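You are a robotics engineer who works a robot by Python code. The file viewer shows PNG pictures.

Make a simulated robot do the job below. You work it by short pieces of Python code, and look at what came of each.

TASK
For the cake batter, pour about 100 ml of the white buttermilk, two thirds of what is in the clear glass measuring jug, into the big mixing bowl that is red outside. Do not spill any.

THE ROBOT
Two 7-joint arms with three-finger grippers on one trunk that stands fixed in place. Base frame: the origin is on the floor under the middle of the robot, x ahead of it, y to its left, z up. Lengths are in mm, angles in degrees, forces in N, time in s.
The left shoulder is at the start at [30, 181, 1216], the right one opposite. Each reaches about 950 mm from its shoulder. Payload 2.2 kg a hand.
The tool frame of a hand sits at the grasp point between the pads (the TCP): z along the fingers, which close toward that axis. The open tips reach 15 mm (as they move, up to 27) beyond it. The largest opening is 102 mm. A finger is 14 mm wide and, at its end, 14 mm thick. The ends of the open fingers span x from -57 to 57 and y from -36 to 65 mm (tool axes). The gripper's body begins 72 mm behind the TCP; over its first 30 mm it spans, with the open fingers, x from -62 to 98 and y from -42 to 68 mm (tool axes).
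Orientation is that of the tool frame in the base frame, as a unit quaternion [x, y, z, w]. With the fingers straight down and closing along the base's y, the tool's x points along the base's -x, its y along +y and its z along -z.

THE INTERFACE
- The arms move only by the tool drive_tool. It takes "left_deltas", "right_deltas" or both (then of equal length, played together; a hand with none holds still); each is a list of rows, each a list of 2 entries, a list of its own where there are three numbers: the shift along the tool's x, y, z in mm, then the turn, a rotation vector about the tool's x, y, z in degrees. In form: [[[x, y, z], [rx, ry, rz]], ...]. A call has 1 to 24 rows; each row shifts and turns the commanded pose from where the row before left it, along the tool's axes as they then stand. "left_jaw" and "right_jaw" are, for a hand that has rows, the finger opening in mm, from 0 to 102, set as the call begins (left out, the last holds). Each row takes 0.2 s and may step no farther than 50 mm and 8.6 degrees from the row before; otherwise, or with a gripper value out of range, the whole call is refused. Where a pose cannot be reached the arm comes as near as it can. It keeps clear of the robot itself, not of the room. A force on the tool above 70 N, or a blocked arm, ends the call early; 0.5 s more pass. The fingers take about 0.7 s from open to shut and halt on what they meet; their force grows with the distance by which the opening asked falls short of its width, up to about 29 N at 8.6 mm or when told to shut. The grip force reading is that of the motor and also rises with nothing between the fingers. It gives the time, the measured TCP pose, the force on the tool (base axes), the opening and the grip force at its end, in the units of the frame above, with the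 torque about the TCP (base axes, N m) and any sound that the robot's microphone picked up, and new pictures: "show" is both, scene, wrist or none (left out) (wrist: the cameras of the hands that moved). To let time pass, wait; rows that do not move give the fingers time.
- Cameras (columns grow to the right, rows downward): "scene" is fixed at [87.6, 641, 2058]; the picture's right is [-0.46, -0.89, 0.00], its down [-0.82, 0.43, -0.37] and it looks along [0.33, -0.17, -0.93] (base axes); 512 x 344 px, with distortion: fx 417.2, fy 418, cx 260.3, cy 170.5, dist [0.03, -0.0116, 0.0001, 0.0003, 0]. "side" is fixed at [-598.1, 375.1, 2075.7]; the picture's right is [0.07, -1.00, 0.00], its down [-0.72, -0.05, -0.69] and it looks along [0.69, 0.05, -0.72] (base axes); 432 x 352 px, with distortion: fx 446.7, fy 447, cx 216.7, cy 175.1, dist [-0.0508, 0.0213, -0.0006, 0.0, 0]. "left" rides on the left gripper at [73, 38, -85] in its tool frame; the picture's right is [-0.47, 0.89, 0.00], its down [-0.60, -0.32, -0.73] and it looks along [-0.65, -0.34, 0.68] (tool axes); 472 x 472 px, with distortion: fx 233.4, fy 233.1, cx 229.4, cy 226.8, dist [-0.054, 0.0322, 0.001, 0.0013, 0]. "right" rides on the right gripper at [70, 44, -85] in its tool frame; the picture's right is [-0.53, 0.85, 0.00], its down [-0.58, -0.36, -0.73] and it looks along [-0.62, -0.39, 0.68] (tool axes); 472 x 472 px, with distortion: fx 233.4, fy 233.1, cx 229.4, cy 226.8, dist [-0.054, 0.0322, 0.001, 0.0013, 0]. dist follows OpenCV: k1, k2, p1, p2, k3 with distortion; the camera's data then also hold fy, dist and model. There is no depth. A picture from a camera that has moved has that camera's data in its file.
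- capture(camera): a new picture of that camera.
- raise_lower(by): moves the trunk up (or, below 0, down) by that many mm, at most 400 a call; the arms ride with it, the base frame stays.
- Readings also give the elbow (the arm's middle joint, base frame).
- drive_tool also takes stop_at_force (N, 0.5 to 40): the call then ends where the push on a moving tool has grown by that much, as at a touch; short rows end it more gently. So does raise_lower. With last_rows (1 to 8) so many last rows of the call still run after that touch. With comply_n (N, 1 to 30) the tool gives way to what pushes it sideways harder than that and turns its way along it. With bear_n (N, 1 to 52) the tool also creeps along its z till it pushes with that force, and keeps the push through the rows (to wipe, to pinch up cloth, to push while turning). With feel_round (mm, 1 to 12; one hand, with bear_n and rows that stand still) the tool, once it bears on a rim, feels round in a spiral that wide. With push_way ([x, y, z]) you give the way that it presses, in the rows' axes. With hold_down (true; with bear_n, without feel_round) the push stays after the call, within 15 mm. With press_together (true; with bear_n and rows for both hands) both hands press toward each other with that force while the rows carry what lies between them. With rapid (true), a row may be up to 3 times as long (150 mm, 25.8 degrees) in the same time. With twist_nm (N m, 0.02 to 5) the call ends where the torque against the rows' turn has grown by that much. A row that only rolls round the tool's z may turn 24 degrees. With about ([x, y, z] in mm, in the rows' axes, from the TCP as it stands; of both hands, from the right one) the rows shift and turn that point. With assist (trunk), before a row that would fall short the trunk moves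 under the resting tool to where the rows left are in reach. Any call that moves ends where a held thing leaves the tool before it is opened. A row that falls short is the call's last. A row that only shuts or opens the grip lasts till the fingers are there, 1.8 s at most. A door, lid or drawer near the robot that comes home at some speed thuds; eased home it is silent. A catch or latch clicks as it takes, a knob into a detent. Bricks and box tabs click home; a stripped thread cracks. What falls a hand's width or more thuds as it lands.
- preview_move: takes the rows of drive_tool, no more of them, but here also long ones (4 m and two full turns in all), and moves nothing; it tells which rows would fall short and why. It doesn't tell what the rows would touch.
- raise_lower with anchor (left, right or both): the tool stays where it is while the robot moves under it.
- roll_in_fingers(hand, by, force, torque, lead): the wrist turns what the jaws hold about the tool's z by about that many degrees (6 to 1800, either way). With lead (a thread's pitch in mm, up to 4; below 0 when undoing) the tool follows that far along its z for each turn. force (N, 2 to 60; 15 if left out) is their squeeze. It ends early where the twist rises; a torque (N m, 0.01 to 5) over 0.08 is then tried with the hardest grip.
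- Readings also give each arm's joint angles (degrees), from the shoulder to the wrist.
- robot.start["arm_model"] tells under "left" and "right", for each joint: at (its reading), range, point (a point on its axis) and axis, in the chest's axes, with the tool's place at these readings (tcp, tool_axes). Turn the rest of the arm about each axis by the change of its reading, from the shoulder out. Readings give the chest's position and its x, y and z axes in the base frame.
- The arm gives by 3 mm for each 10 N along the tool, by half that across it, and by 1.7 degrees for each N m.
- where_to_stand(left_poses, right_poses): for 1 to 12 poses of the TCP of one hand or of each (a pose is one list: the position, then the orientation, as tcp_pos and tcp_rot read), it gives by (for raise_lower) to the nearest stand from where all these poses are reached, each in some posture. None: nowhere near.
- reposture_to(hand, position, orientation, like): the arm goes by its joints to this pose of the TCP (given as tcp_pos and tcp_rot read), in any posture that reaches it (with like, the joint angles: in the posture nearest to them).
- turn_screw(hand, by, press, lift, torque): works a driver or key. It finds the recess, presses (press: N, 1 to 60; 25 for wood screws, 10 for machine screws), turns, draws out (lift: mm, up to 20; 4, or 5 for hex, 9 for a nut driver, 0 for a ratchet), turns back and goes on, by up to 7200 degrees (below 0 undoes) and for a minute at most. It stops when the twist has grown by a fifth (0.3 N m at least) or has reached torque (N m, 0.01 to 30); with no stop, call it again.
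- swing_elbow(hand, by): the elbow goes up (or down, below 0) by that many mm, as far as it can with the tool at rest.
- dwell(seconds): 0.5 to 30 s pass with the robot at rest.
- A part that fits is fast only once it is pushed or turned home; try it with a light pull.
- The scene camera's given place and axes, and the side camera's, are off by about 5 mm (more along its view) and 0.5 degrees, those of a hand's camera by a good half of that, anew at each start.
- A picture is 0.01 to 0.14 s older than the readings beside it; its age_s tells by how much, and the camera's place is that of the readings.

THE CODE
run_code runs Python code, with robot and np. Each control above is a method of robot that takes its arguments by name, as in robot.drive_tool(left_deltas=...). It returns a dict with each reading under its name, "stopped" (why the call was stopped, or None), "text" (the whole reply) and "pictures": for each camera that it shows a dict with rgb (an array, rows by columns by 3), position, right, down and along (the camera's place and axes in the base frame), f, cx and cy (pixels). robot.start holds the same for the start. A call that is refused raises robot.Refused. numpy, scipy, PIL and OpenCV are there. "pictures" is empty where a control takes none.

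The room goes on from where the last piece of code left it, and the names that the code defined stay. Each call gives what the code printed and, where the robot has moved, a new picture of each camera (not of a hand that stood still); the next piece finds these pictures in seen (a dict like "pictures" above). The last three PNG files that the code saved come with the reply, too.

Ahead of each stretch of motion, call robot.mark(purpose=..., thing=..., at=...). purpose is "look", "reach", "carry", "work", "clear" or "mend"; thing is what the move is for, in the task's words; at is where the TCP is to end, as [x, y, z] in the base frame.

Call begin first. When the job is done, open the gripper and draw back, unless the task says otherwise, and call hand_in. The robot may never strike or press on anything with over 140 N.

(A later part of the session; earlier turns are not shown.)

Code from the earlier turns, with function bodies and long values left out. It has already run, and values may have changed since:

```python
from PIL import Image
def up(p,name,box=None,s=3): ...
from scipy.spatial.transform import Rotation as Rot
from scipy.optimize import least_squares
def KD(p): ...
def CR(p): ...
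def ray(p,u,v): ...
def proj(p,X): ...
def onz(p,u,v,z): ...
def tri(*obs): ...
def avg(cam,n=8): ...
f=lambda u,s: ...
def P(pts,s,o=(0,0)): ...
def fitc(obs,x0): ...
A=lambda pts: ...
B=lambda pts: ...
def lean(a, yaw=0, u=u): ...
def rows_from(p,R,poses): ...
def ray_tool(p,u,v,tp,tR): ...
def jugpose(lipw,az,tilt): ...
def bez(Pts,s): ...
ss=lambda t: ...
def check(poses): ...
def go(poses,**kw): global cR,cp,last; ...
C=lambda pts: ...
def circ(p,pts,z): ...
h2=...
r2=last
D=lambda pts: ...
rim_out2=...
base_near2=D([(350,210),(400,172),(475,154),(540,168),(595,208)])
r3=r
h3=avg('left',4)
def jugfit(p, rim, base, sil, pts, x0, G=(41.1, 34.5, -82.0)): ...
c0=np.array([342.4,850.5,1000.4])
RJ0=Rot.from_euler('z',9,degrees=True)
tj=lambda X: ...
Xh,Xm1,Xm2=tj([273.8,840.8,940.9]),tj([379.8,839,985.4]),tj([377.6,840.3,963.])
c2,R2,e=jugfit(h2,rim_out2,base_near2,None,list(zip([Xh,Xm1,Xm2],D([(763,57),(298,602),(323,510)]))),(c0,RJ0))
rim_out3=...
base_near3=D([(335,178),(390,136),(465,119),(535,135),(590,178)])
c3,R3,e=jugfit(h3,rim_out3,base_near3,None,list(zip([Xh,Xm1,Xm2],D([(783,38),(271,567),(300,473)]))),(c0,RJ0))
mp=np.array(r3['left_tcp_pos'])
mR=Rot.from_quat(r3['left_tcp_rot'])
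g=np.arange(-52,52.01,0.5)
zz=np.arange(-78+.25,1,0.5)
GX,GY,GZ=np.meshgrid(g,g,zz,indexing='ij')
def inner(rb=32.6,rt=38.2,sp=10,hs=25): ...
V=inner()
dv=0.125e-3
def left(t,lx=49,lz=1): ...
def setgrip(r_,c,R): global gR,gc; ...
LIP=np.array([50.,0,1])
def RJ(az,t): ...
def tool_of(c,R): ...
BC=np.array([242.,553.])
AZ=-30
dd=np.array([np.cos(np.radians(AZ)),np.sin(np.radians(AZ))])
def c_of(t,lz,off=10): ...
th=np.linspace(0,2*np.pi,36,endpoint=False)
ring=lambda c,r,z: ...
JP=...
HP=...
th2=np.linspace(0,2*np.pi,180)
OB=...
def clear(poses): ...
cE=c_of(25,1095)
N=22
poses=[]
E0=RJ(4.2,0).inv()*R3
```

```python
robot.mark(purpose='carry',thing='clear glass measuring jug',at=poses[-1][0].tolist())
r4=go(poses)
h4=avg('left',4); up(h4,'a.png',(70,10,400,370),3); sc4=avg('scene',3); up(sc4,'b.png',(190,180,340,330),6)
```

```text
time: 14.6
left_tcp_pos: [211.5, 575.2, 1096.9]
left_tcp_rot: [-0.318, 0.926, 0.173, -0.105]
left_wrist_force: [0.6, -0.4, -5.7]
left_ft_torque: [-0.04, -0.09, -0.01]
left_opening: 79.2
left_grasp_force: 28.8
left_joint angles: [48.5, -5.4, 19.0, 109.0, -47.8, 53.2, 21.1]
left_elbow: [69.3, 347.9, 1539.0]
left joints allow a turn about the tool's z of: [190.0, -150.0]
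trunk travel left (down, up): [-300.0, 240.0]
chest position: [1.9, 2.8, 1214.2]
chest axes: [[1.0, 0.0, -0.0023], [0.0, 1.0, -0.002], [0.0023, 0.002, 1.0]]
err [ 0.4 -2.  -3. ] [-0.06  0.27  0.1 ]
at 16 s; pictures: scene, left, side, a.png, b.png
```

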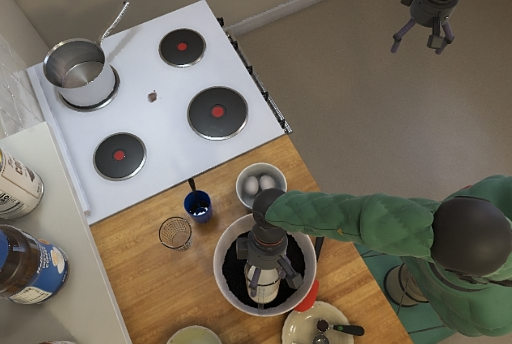

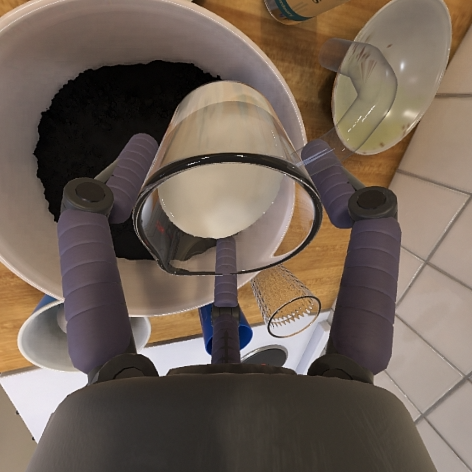

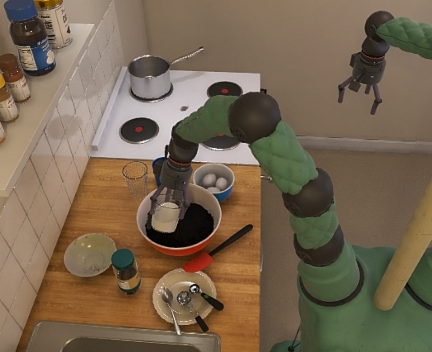

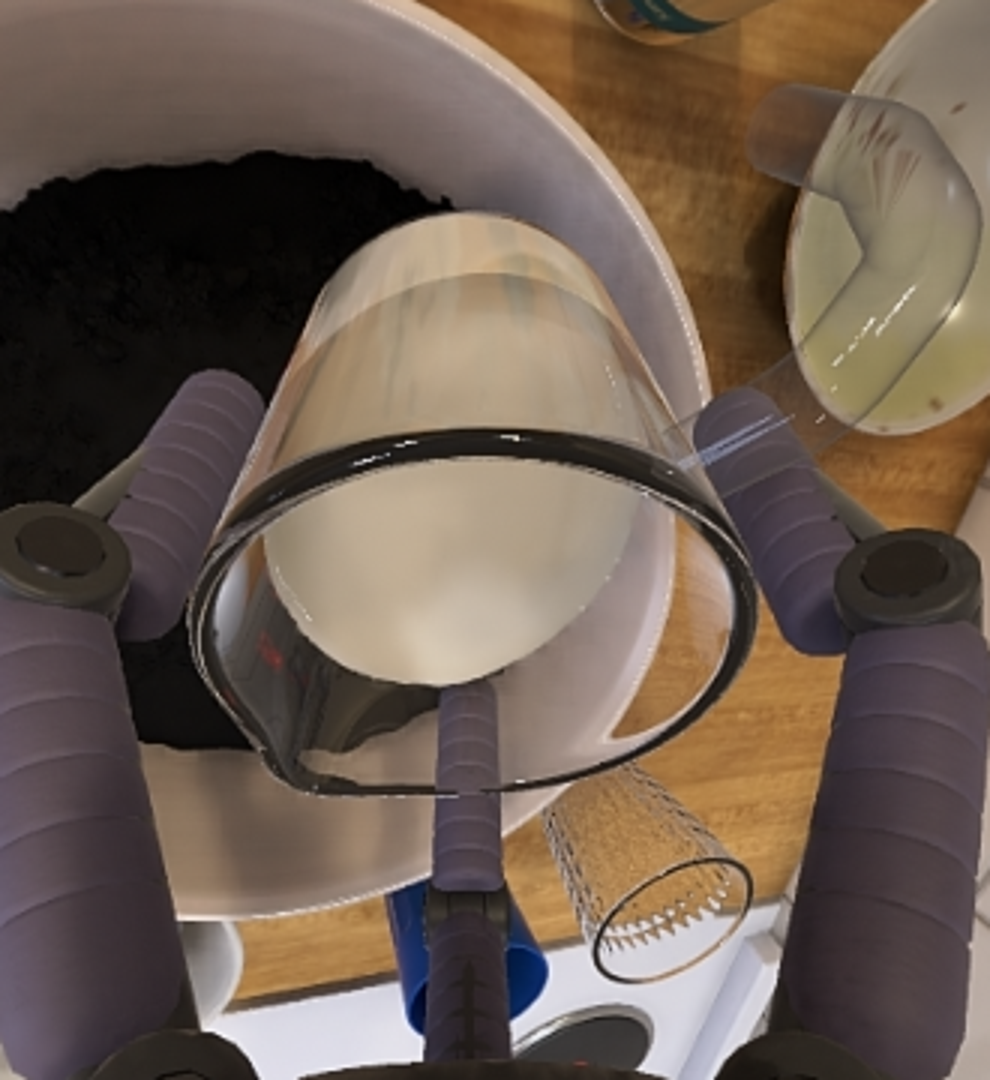

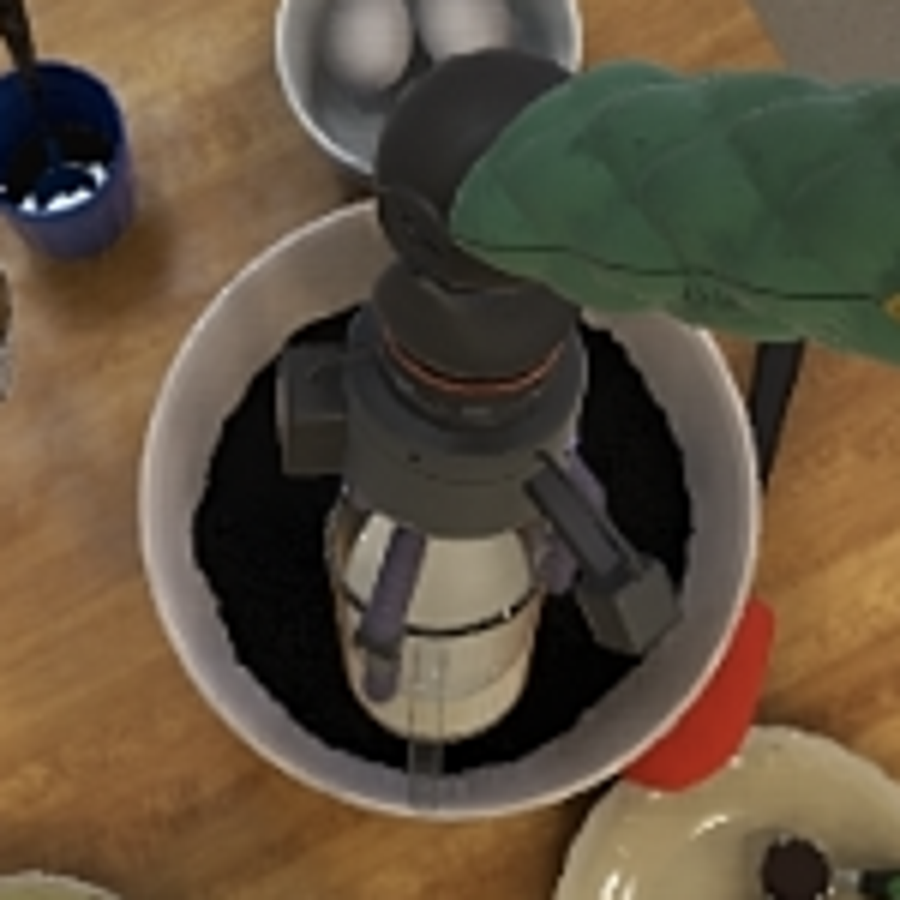

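```python
from PIL import ImageDraw
def jugnow(r_):
    mp=np.array(r_['left_tcp_pos']);mR=Rot.from_quat(r_['left_tcp_rot']); return mp+mR.apply(gc),mR*gR
def rin(ang,z,rb=32.6,rt=38.2,sp=10,hs=25): return rb+(rt-rb)*(z+78)/78+sp*np.exp(-(ang/20)**2)*np.clip((z+hs)/hs,0,1.05)**1.5
def outline(R,vol):
    n=R.inv().apply([0,0,1]); hh=V@n; k=int(vol/dv); L=np.partition(hh,k)[k]; out=[]
    zs=np.linspace(-78,1,400)
    for a in np.arange(-180,181,3):
        rr=rin(a,zs); X=np.c_[rr*np.cos(np.radians(a)),rr*np.sin(np.radians(a)),zs]; e=X@n-L
        if e[0]<0: 
            i=np.argmax(e>0) if (e>0).any() else -1; out.append(X[i])
    return np.array(out+[out[0]])
def overlay(p,r_,vols,name,box=(120,60,340,300),s=5):
    c,R=jugnow(r_); im=Image.fromarray(p['rgb'].astype(np.uint8)).crop(box); im=im.resize((im.width*s,im.height*s),Image.BICUBIC); d=ImageDraw.Draw(im)
    for v,col in zip(vols,('red','lime','blue','magenta')):
        U=(proj(p,c+R.apply(outline(R,v)))-box[:2]+.5)*s; d.line([tuple(x) for x in U],fill=col,width=1)
    U=(proj(p,c+R.apply(LIP))[0]-box[:2]+.5)*s; d.ellipse([*(U-3),*(U+3)],fill='yellow')
    im.save(name)
c4,R4=jugnow(r4); print(c4,R4.as_euler('ZYX',degrees=True),c4+R4.apply(LIP))
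overlay(h4,r4,(140,150,160),'a.png'); overlay(h3,r3,(140,150,160),'b.png')
E=lambda pts:P(pts,3,(70,10))
print(circ(h4,E([(420,3),(530,82),(620,200),(690,335),(710,390),(545,810),(400,885),(250,919)])+[(0,260),(40,290)],1022))
for z in (960,970,980):print(z,circ(h4,E([(50,180),(150,163),(270,150),(370,162),(450,205),(150,742),(240,750)])+[(35,150),(50,205)],z))
```

```text
[ 211.56420137  568.88868806 1112.23020258] [-29.98778558  25.19773117  -0.20775582] [ 251.12047354  546.06629231 1091.84786748]
(array([244. , 549.6, 127.6]), np.float64(1.13))
960 (array([242.7, 549.8, 105.2]), np.float64(2.66))
970 (array([239.3, 549.2, 100.7]), np.float64(2.55))
980 (array([235.8, 548.6,  96.3]), np.float64(2.44))
at 16 s; pictures: a.png, b.png
```

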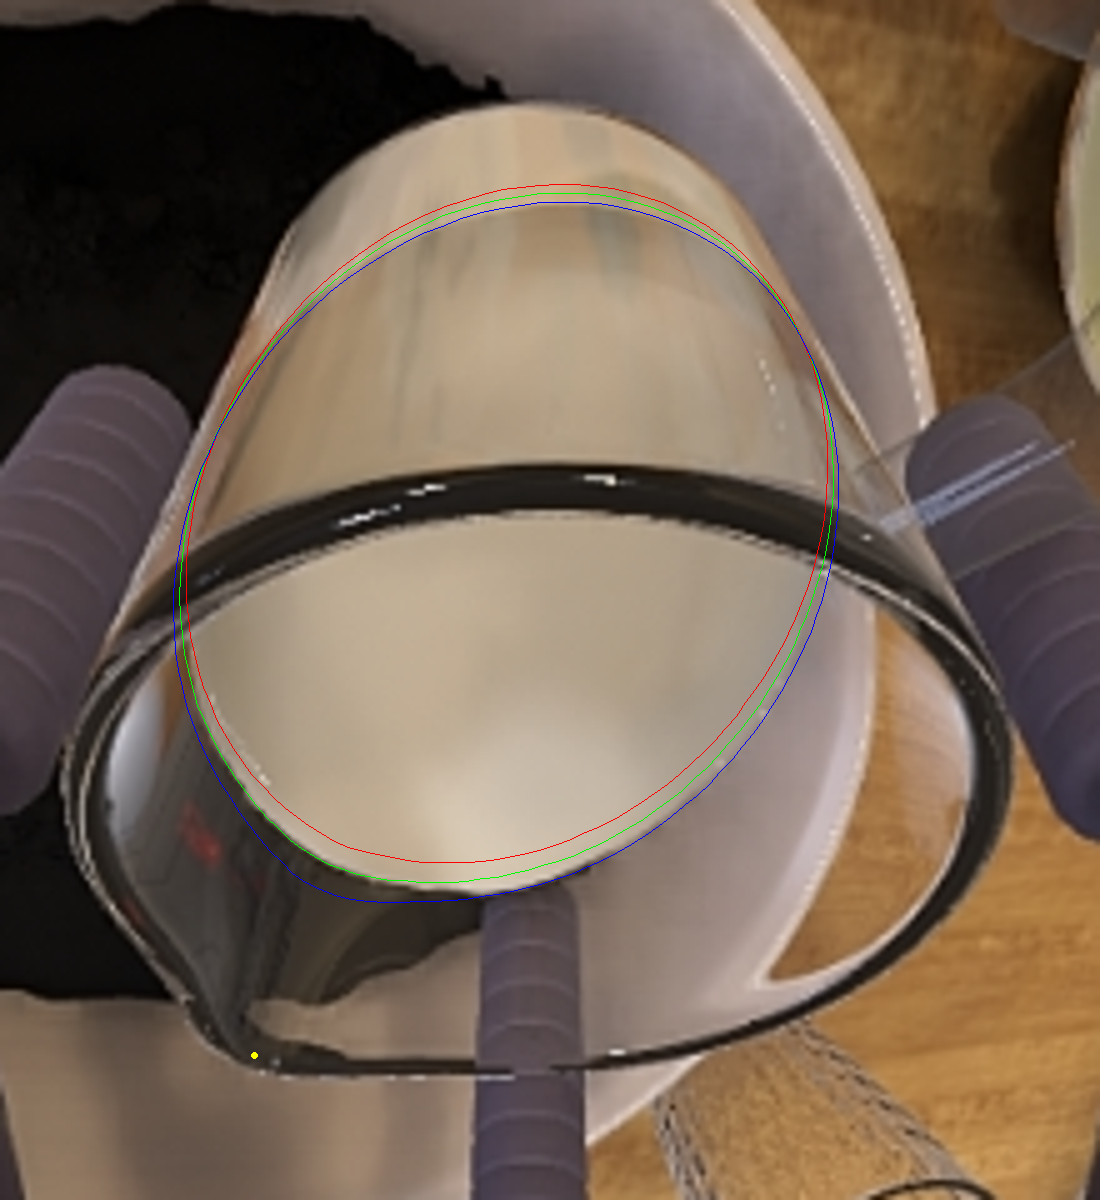

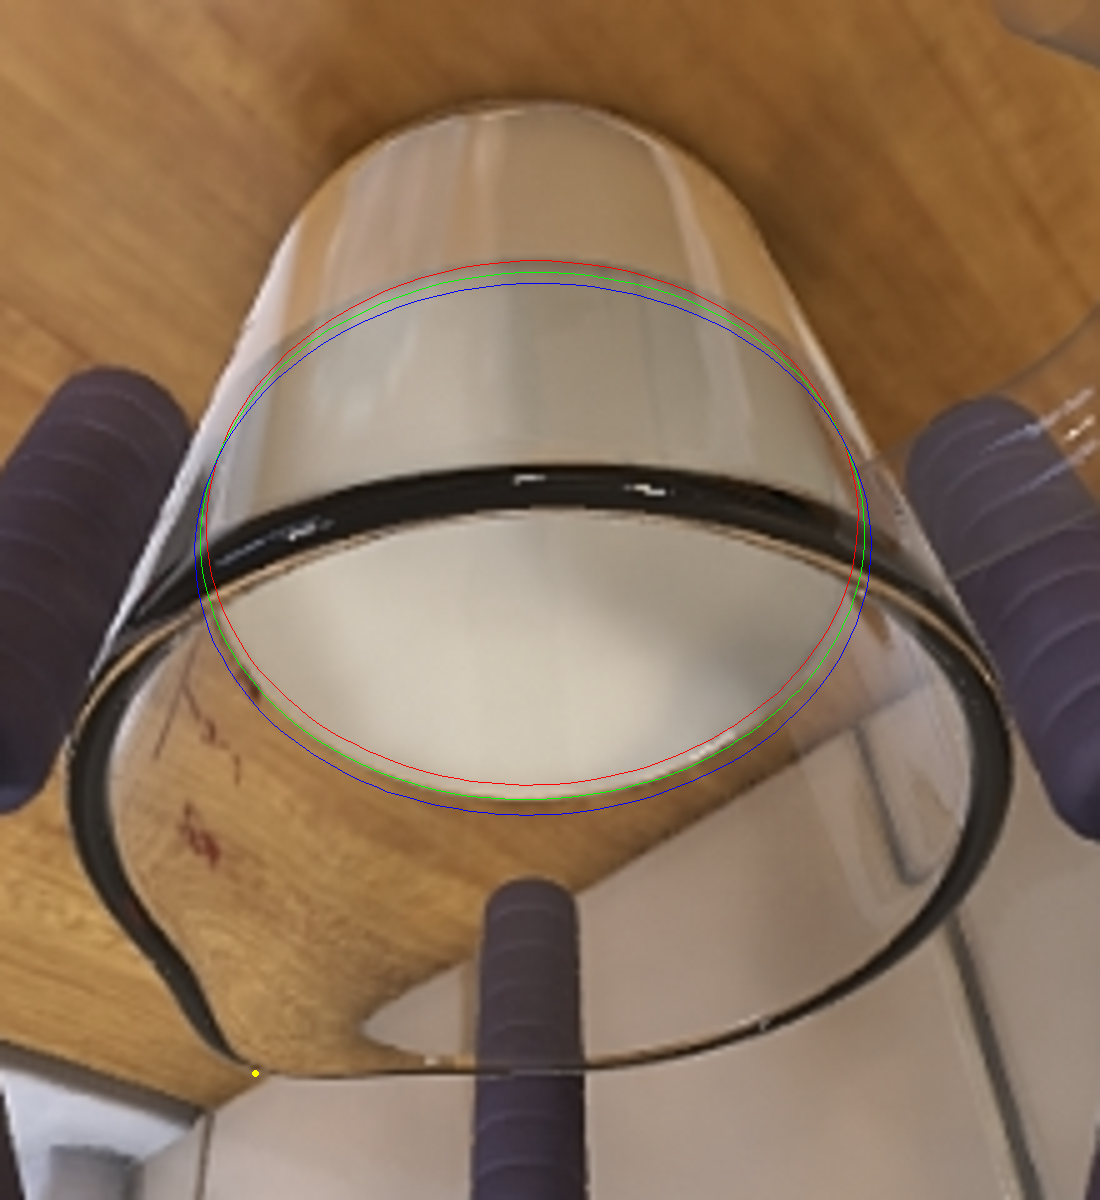

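```python
BC=np.array([243.,551.])
cp=np.array(last['left_tcp_pos']);cR=Rot.from_quat(last['left_tcp_rot'])
ts=[26,28,30.5,33,35.5,38,40,42,43.7,45.3,46.8,48.2,49.5,50.8,52,53,54,54.7,55,55,55,55]
lz=lambda t:np.interp(t,[25,32,40,55,65],[1092,1076,1064,1052,1048])
poses=[tool_of(c_of(t,lz(t)),RJ(AZ,t)) for t in ts]
clear(poses[::3]); rows=check(poses)
if 'every row' in robot.preview_move(left_deltas=rows)['text']:
    robot.mark(purpose='work',thing='buttermilk into the big red mixing bowl',at=poses[-1][0].tolist())
    r5=go(poses,show='wrist')
    overlay(r5['pictures']['left'],r5,(50,65,80),'a.png')
    print(jugnow(r5)[1].as_euler('ZYX',degrees=True))
```

```text
[ 212.  575. 1095.] [-30.  26.   0.] low 1021.0 {'bowl': 37, 'glass': 152, 'blue': 165, 'small': 143, 'jar': 71} shelf 316
[ 213.  575. 1086.] [-30.  33.  -0.] low 1012.0 {'bowl': 33, 'glass': 147, 'blue': 157, 'small': 138, 'jar': 71} shelf 339
[ 215.  574. 1081.] [-30.  40.   0.] low 1009.0 {'bowl': 33, 'glass': 144, 'blue': 153, 'small': 137, 'jar': 75} shelf 360
[ 216.  573. 1081.] [-30.   45.3   0. ] low 1011.0 {'bowl': 35, 'glass': 142, 'blue': 151, 'small': 138, 'jar': 81} shelf 375
[ 218.  572. 1081.] [-30.   49.5  -0. ] low 1013.0 {'bowl': 37, 'glass': 142, 'blue': 150, 'small': 139, 'jar': 86} shelf 388
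[ 219.  571. 1081.] [-30.  53.  -0.] low 1015.0 {'bowl': 39, 'glass': 141, 'blue': 149, 'small': 140, 'jar': 87} shelf 398
[ 220.  571. 1081.] [-30.  55.  -0.] low 1016.0 {'bowl': 39, 'glass': 141, 'blue': 148, 'small': 141, 'jar': 88} shelf 404
[ 220.  571. 1081.] [-30.  55.  -0.] low 1016.0 {'bowl': 39, 'glass': 141, 'blue': 148, 'small': 141, 'jar': 88} shelf 404
max step 3.6 2.5 every row is in reach
time: 21.0
left_tcp_pos: [220.1, 570.8, 1081.6]
left_tcp_rot: [-0.282, 0.85, 0.355, -0.266]
left_wrist_force: [-0.4, -0.1, -3.9]
left_mean force: [-0.08, -0.14, -3.96]
left_ft_torque: [-0.07, -0.09, -0.01]
left_opening: 79.2
left_grasp_force: 28.7
left_joint angles: [38.1, 10.2, 19.9, 105.8, -67.4, 77.7, 44.7]
left_elbow: [155.5, 386.7, 1489.7]
left joints allow a turn about the tool's z of: [210.0, -130.0]
trunk travel left (down, up): [-300.0, 240.0]
chest position: [2.3, 2.8, 1213.9]
chest axes: [[1.0, 0.0, -0.0026], [0.0, 1.0, -0.002], [0.0026, 0.002, 1.0]]
err [0.2 0.1 0.9] [-0.31 -0.1   0.16]
[-30.15511233  54.7565389   -0.38371297]
at 21 s; pictures: scene, left, side, a.png
```

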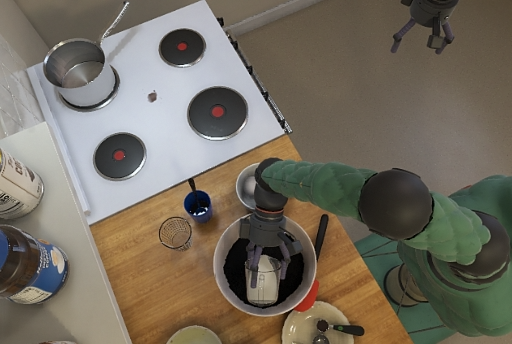

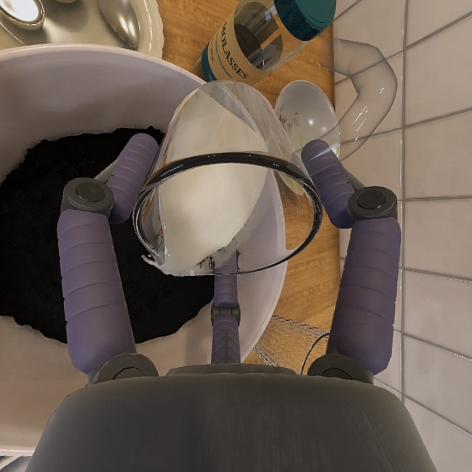

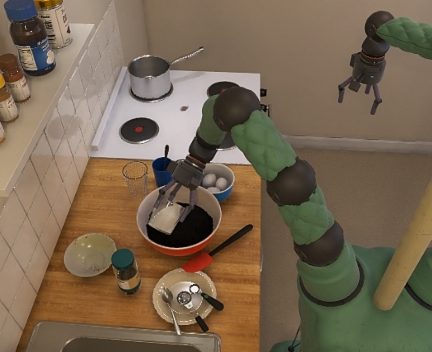

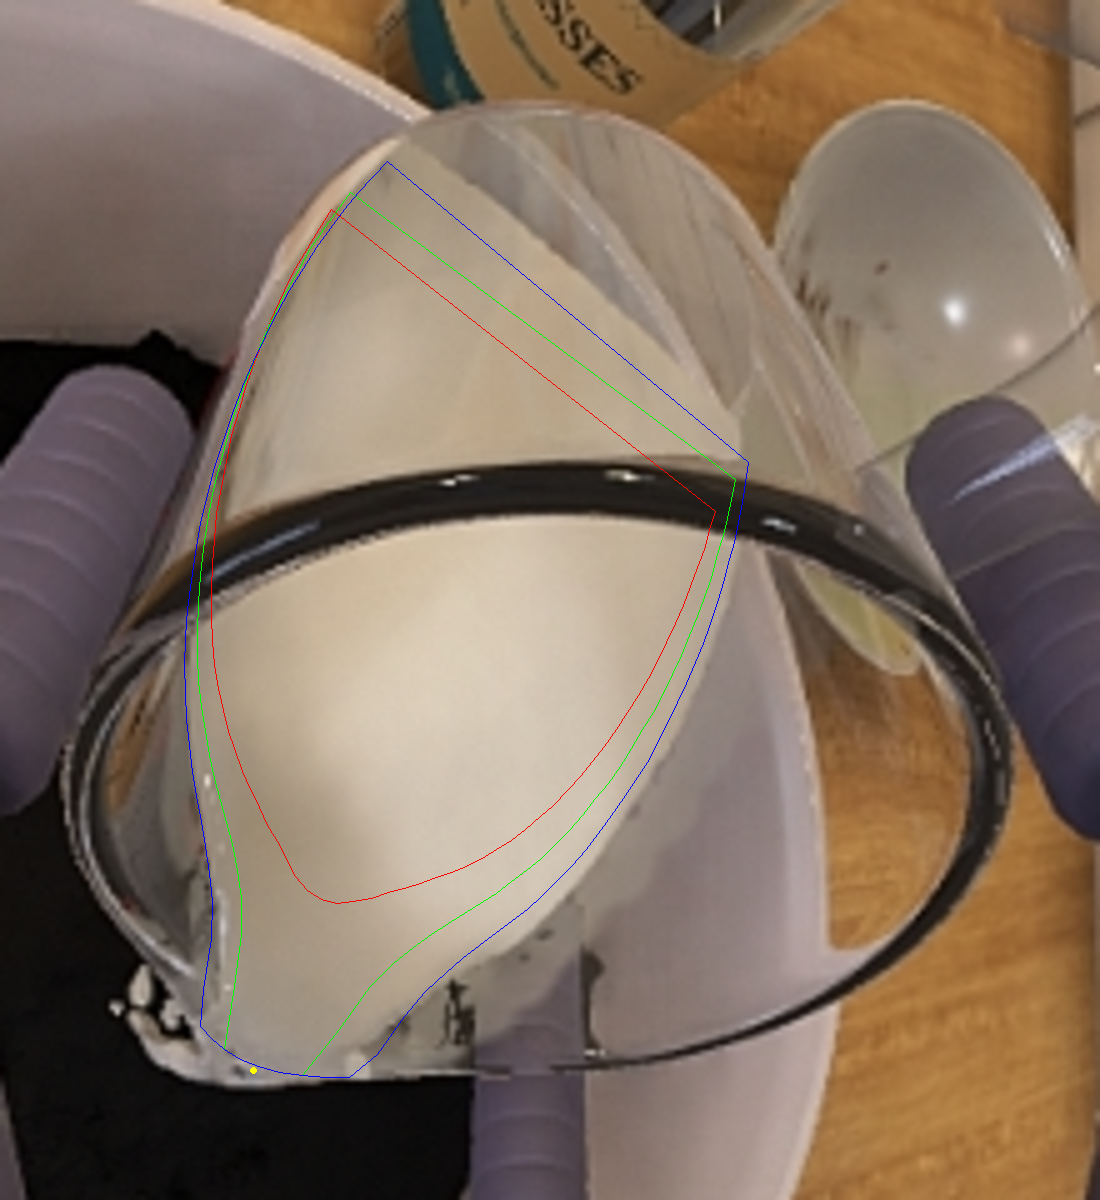

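```python
r6=robot.drive_tool(left_deltas=[[[0,0,0],[0,0,0]]]*3,show='both'); last=r6
print(r6['time'],r6['left_mean force'],r6['left_tcp_pos'],jugnow(r6)[1].as_euler('ZYX',degrees=True))
overlay(r6['pictures']['left'],r6,(50,65,80),'a.png',box=(100,60,340,310))
up(r6['pictures']['scene'],'b.png',(205,200,325,325),8)
```

```text
25.8 [0.19, -0.04, -3.92] [220.1, 570.9, 1081.6] [-30.15511233  54.7565389   -0.38371297]
at 26 s; pictures: scene, side, a.png, b.png
```

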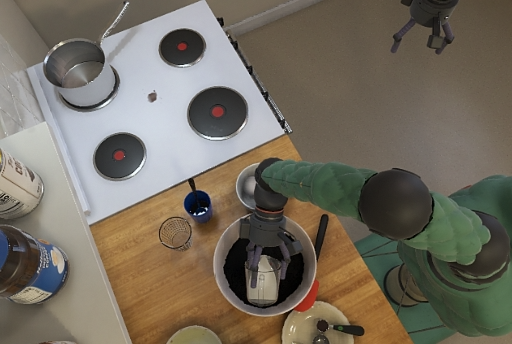

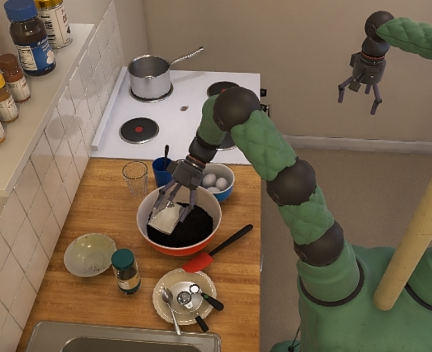

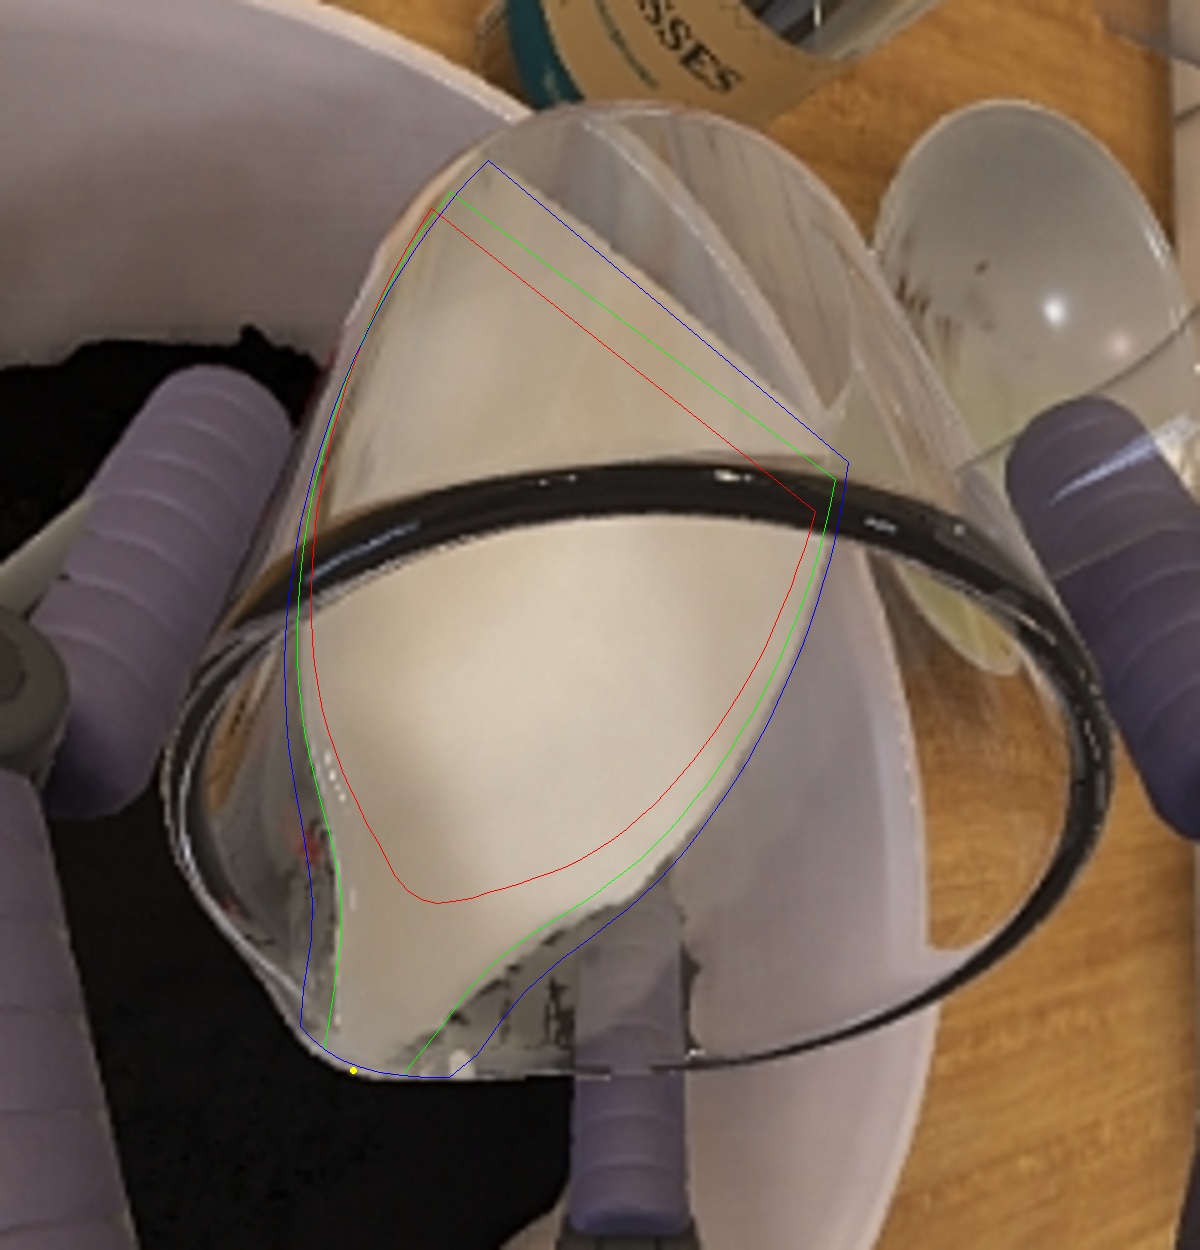

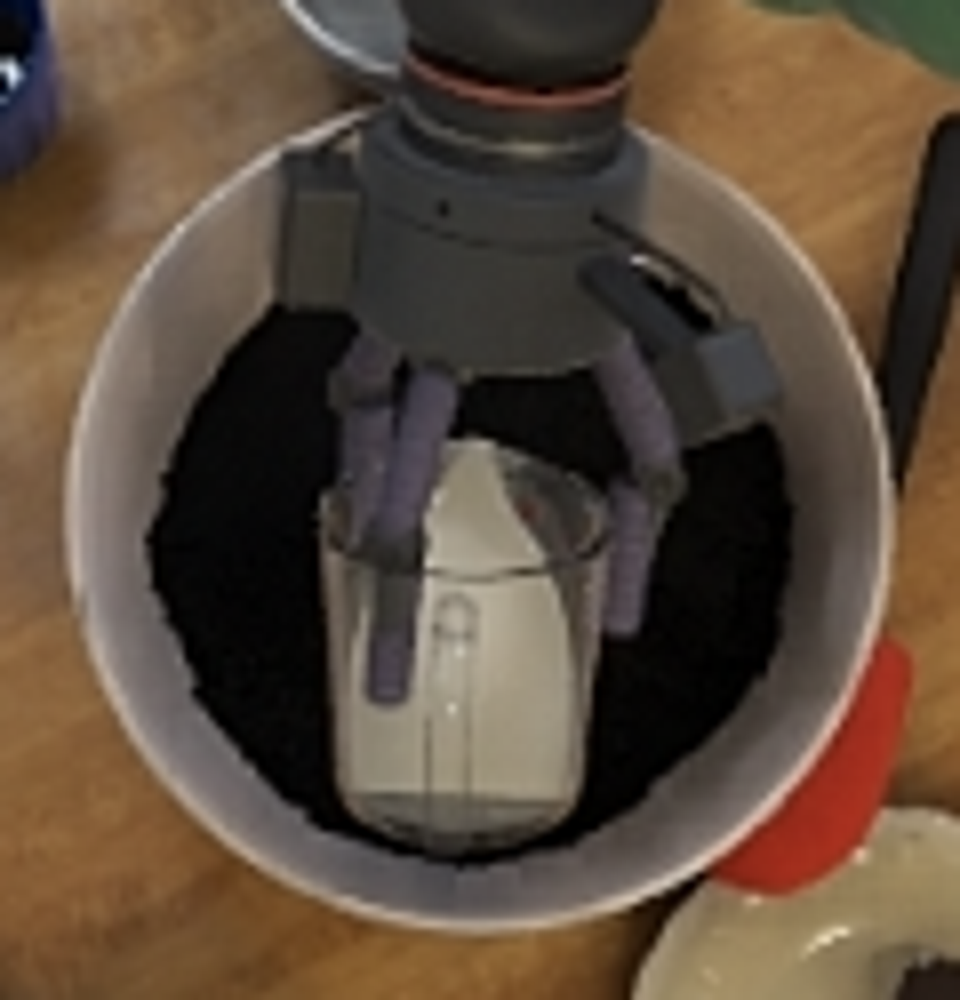

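```python
def left2(t,head):
    t=np.radians(t); return ((-(V[:,0]-49)*np.sin(t)+(V[:,2]-1)*np.cos(t))<head).sum()*dv
from scipy.optimize import brentq
hd=brentq(lambda h:left2(54.76,h)-71.5,0,8,xtol=.02); tt=brentq(lambda t:left2(t,hd)-50,55,70,xtol=.02); print(hd,tt)
cp=np.array(last['left_tcp_pos']);cR=Rot.from_quat(last['left_tcp_rot'])
ts=list(np.linspace(54.76,tt,5)[1:])+[tt]*14
poses=[tool_of(c_of(t,lz(t)),RJ(AZ,t)) for t in ts]
rows=check(poses)
if 'every row' in robot.preview_move(left_deltas=rows)['text'] and tt<61:
    robot.mark(purpose='work',thing='buttermilk into the big red mixing bowl',at=poses[-1][0].tolist())
    r7=go(poses,show='both')
    overlay(r7['pictures']['left'],r7,(40,50,60),'a.png',box=(100,60,340,310))
    up(r7['pictures']['scene'],'b.png',(205,200,325,325),8)
    print(jugnow(r7)[1].as_euler('ZYX',degrees=True))
```

```text
2.764848202779401 59.27339124210785
max step 0.8 1.2 every row is in reach
time: 34.5
left_tcp_pos: [221.4, 570.5, 1081.0]
left_tcp_rot: [-0.273, 0.833, 0.385, -0.287]
left_wrist_force: [0.0, 0.4, -3.5]
left_mean force: [-0.01, 0.16, -3.97]
left_ft_torque: [-0.09, -0.12, 0.01]
left_opening: 79.2
left_grasp_force: 29.2
left_joint angles: [37.1, 12.3, 20.8, 104.9, -69.4, 81.7, 47.1]
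left_elbow: [169.0, 393.2, 1478.8]
left joints allow a turn about the tool's z of: [220.0, -130.0]
trunk travel left (down, up): [-300.0, 240.0]
chest position: [2.3, 2.8, 1213.9]
chest axes: [[1.0, 0.0, -0.0027], [0.0, 1.0, -0.002], [0.0027, 0.002, 1.0]]
err [-0.4  0.9 -0.9] [ 0.21  0.11 -0.23]
[-30.00389042  59.47073703   0.25808852]
at 35 s; pictures: scene, left, side, a.png, b.png
```

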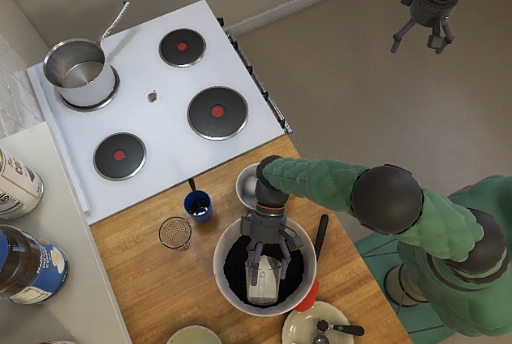

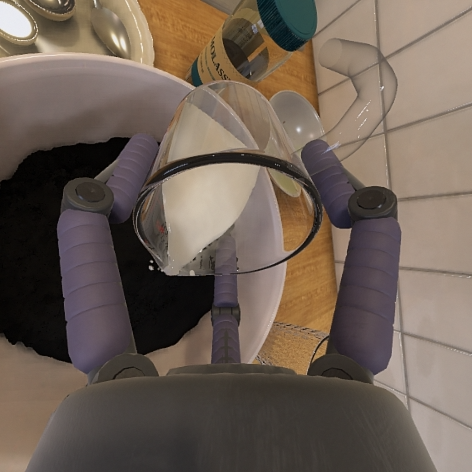

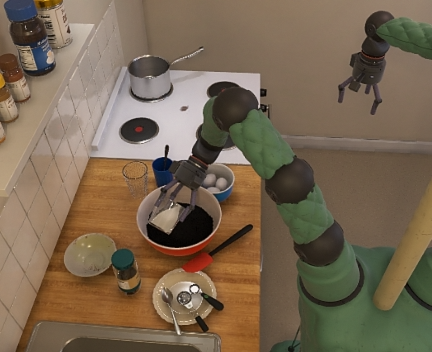

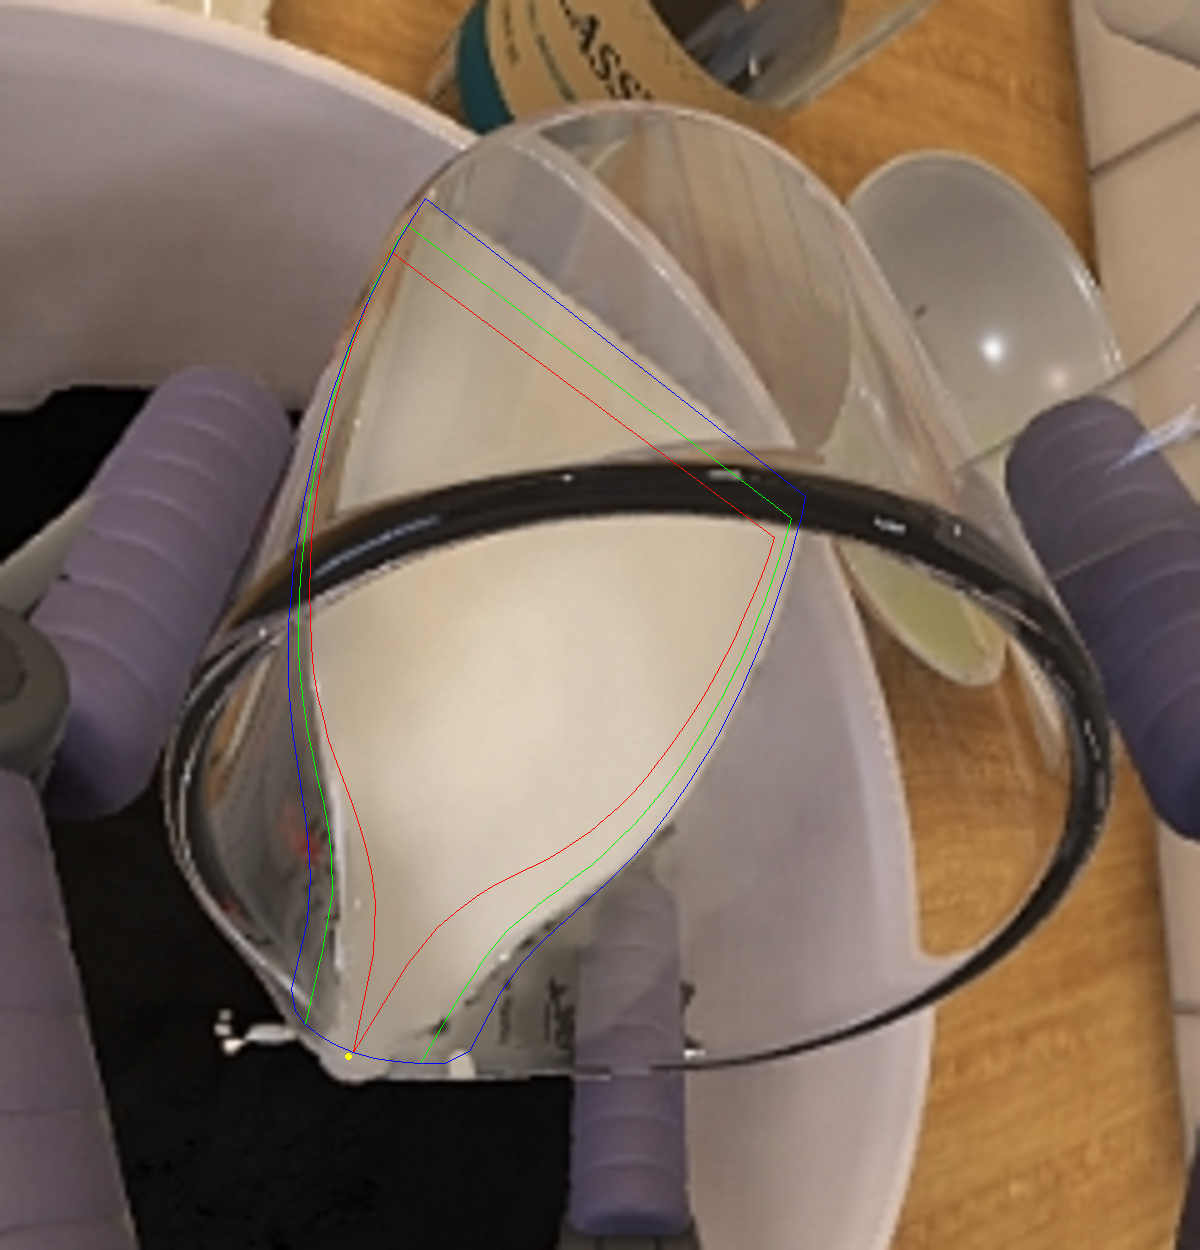

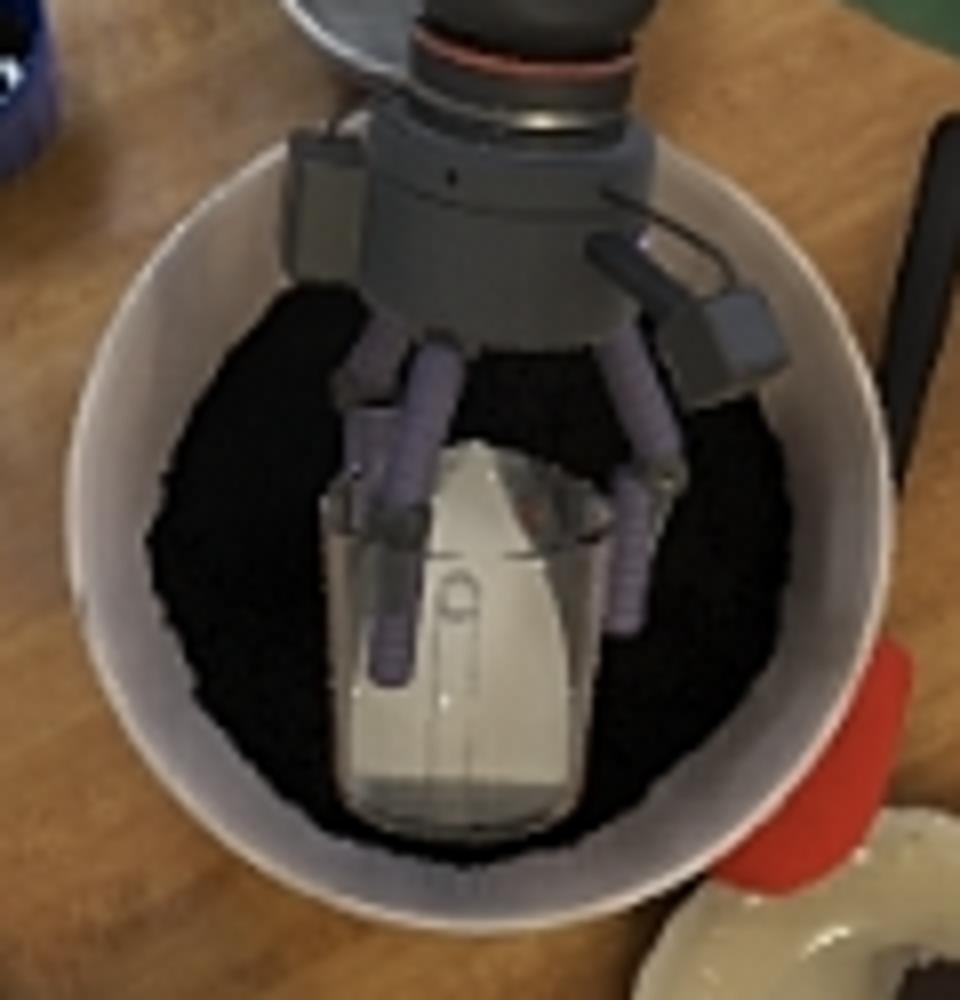

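```python
rr_=robot.capture(camera='left'); h8=rr_['pictures']['left']; print(rr_.get('time'))
overlay(h8,r7,(45,50,55),'a.png',box=(100,60,340,310))
```

```text
None
at 39 s; pictures: a.png
```

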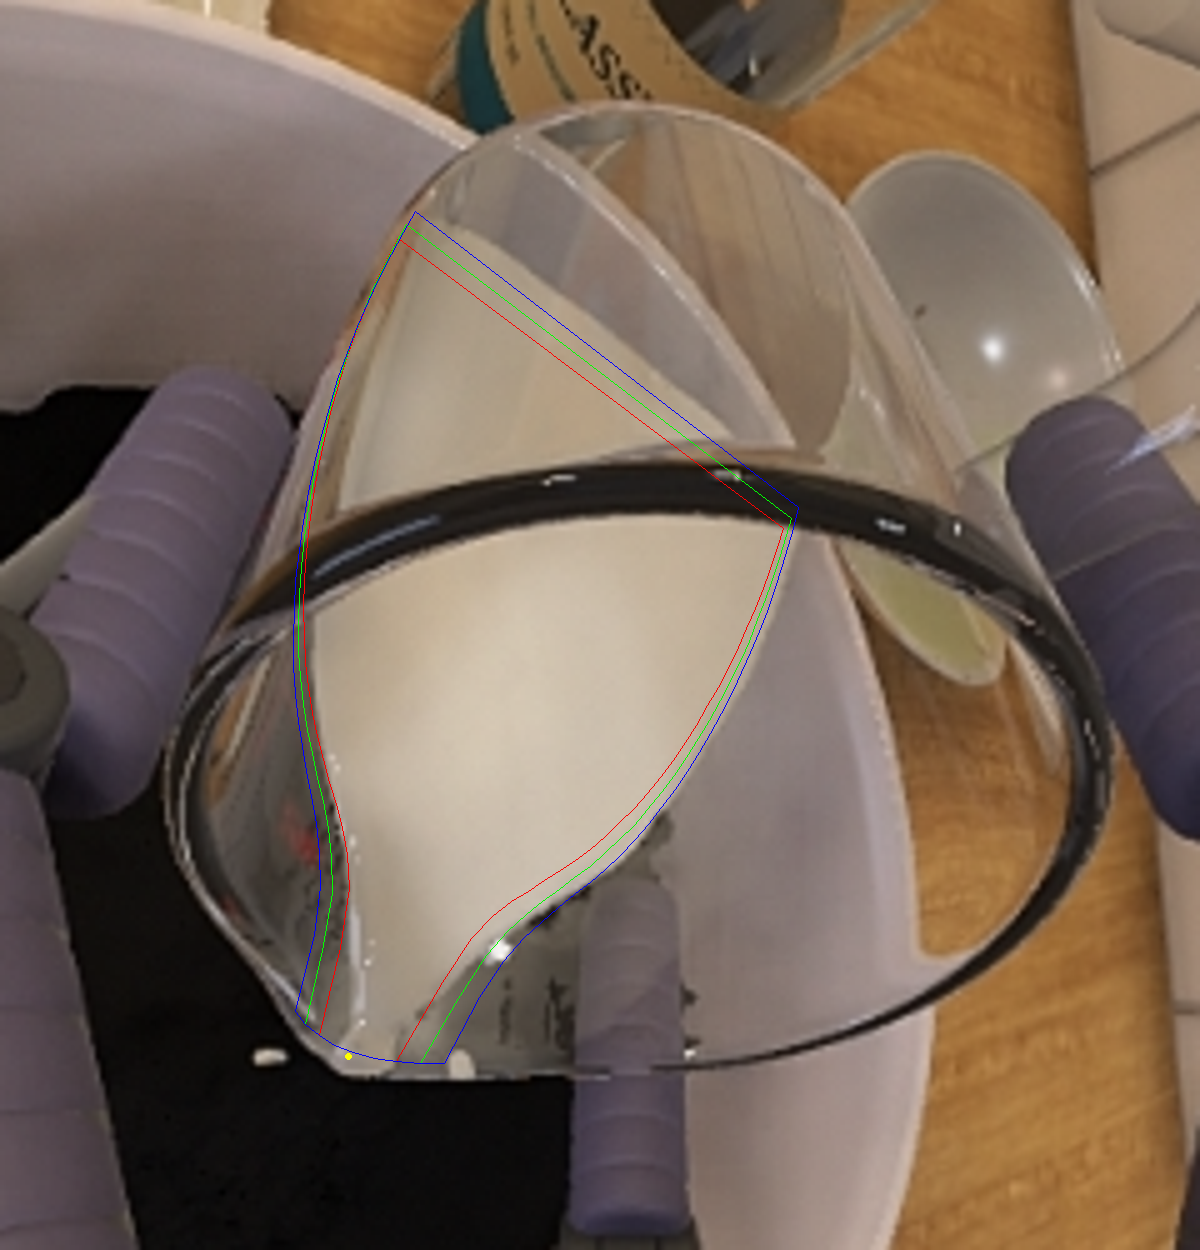

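```python
cp=np.array(last['left_tcp_pos']);cR=Rot.from_quat(last['left_tcp_rot'])
N=13
ts=[59.47*(1-ss(i/N)) for i in range(1,N+1)]
lz2=lambda t:np.interp(t,[0,25,40,59.5],[1140,1100,1075,1050])
poses=[tool_of(c_of(t,lz2(t)),RJ(AZ,t)) for t in ts]
clear(poses[::2]); rows=check(poses)
if 'every row' in robot.preview_move(left_deltas=rows)['text']:
    robot.mark(purpose='work',thing='clear glass measuring jug',at=poses[-1][0].tolist())
    r9=go(poses)
    h9=avg('left',5)
    overlay(h9,r9,(40,50,60),'a.png'); up(h9,'b.png',(120,60,340,300),5)
    print(jugnow(r9)[1].as_euler('ZYX',degrees=True))
```

```text
[ 221.  570. 1082.] [-30.   58.5   0. ] low 1020.0 {'bowl': 42, 'glass': 141, 'blue': 148, 'small': 143, 'jar': 90} shelf 414
[ 218.  572. 1086.] [-30.   51.4  -0. ] low 1020.0 {'bowl': 41, 'glass': 142, 'blue': 151, 'small': 143, 'jar': 87} shelf 390
[ 215.  574. 1093.] [-30.   39.8  -0. ] low 1020.0 {'bowl': 40, 'glass': 146, 'blue': 157, 'small': 143, 'jar': 79} shelf 354
[ 212.  575. 1104.] [-30.   26.3   0. ] low 1029.0 {'bowl': 44, 'glass': 155, 'blue': 169, 'small': 149, 'jar': 73} shelf 313
[ 212.  575. 1114.] [-30.   13.4   0. ] low 1040.0 {'bowl': 49, 'glass': 157, 'blue': 175, 'small': 156, 'jar': 72} shelf 280
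[ 213.  574. 1121.] [-30.    3.8   0. ] low 1051.0 {'bowl': 53, 'glass': 160, 'blue': 177, 'small': 164, 'jar': 75} shelf 258
[ 214.  574. 1124.] [-30.   0.   0.] low 1056.0 {'bowl': 52, 'glass': 161, 'blue': 178, 'small': 167, 'jar': 78} shelf 251
max step 5.9 6.8 every row is in reach
time: 45.7
left_tcp_pos: [214.7, 573.2, 1126.1]
left_tcp_rot: [-0.331, 0.943, 0.008, 0.038]
left_wrist_force: [-0.7, -0.9, -4.0]
left_ft_torque: [-0.01, 0.03, 0.01]
left_opening: 79.2
left_grasp_force: 28.0
left_joint angles: [61.7, -7.1, 9.1, 112.4, -10.0, 44.2, -17.8]
left_elbow: [41.7, 325.6, 1557.6]
left joints allow a turn about the tool's z of: [150.0, -190.0]
trunk travel left (down, up): [-300.0, 240.0]
chest position: [1.6, 2.7, 1213.9]
chest axes: [[1.0, 0.0, -0.0021], [0.0, 1.0, -0.0019], [0.0021, 0.0019, 1.0]]
err [ 0.5 -0.7  2.3] [-0.15  0.09 -0.07]
[-3.00724608e+01  6.19964430e-03 -1.75767891e-01]
at 46 s; pictures: scene, left, side, a.png, b.png
```

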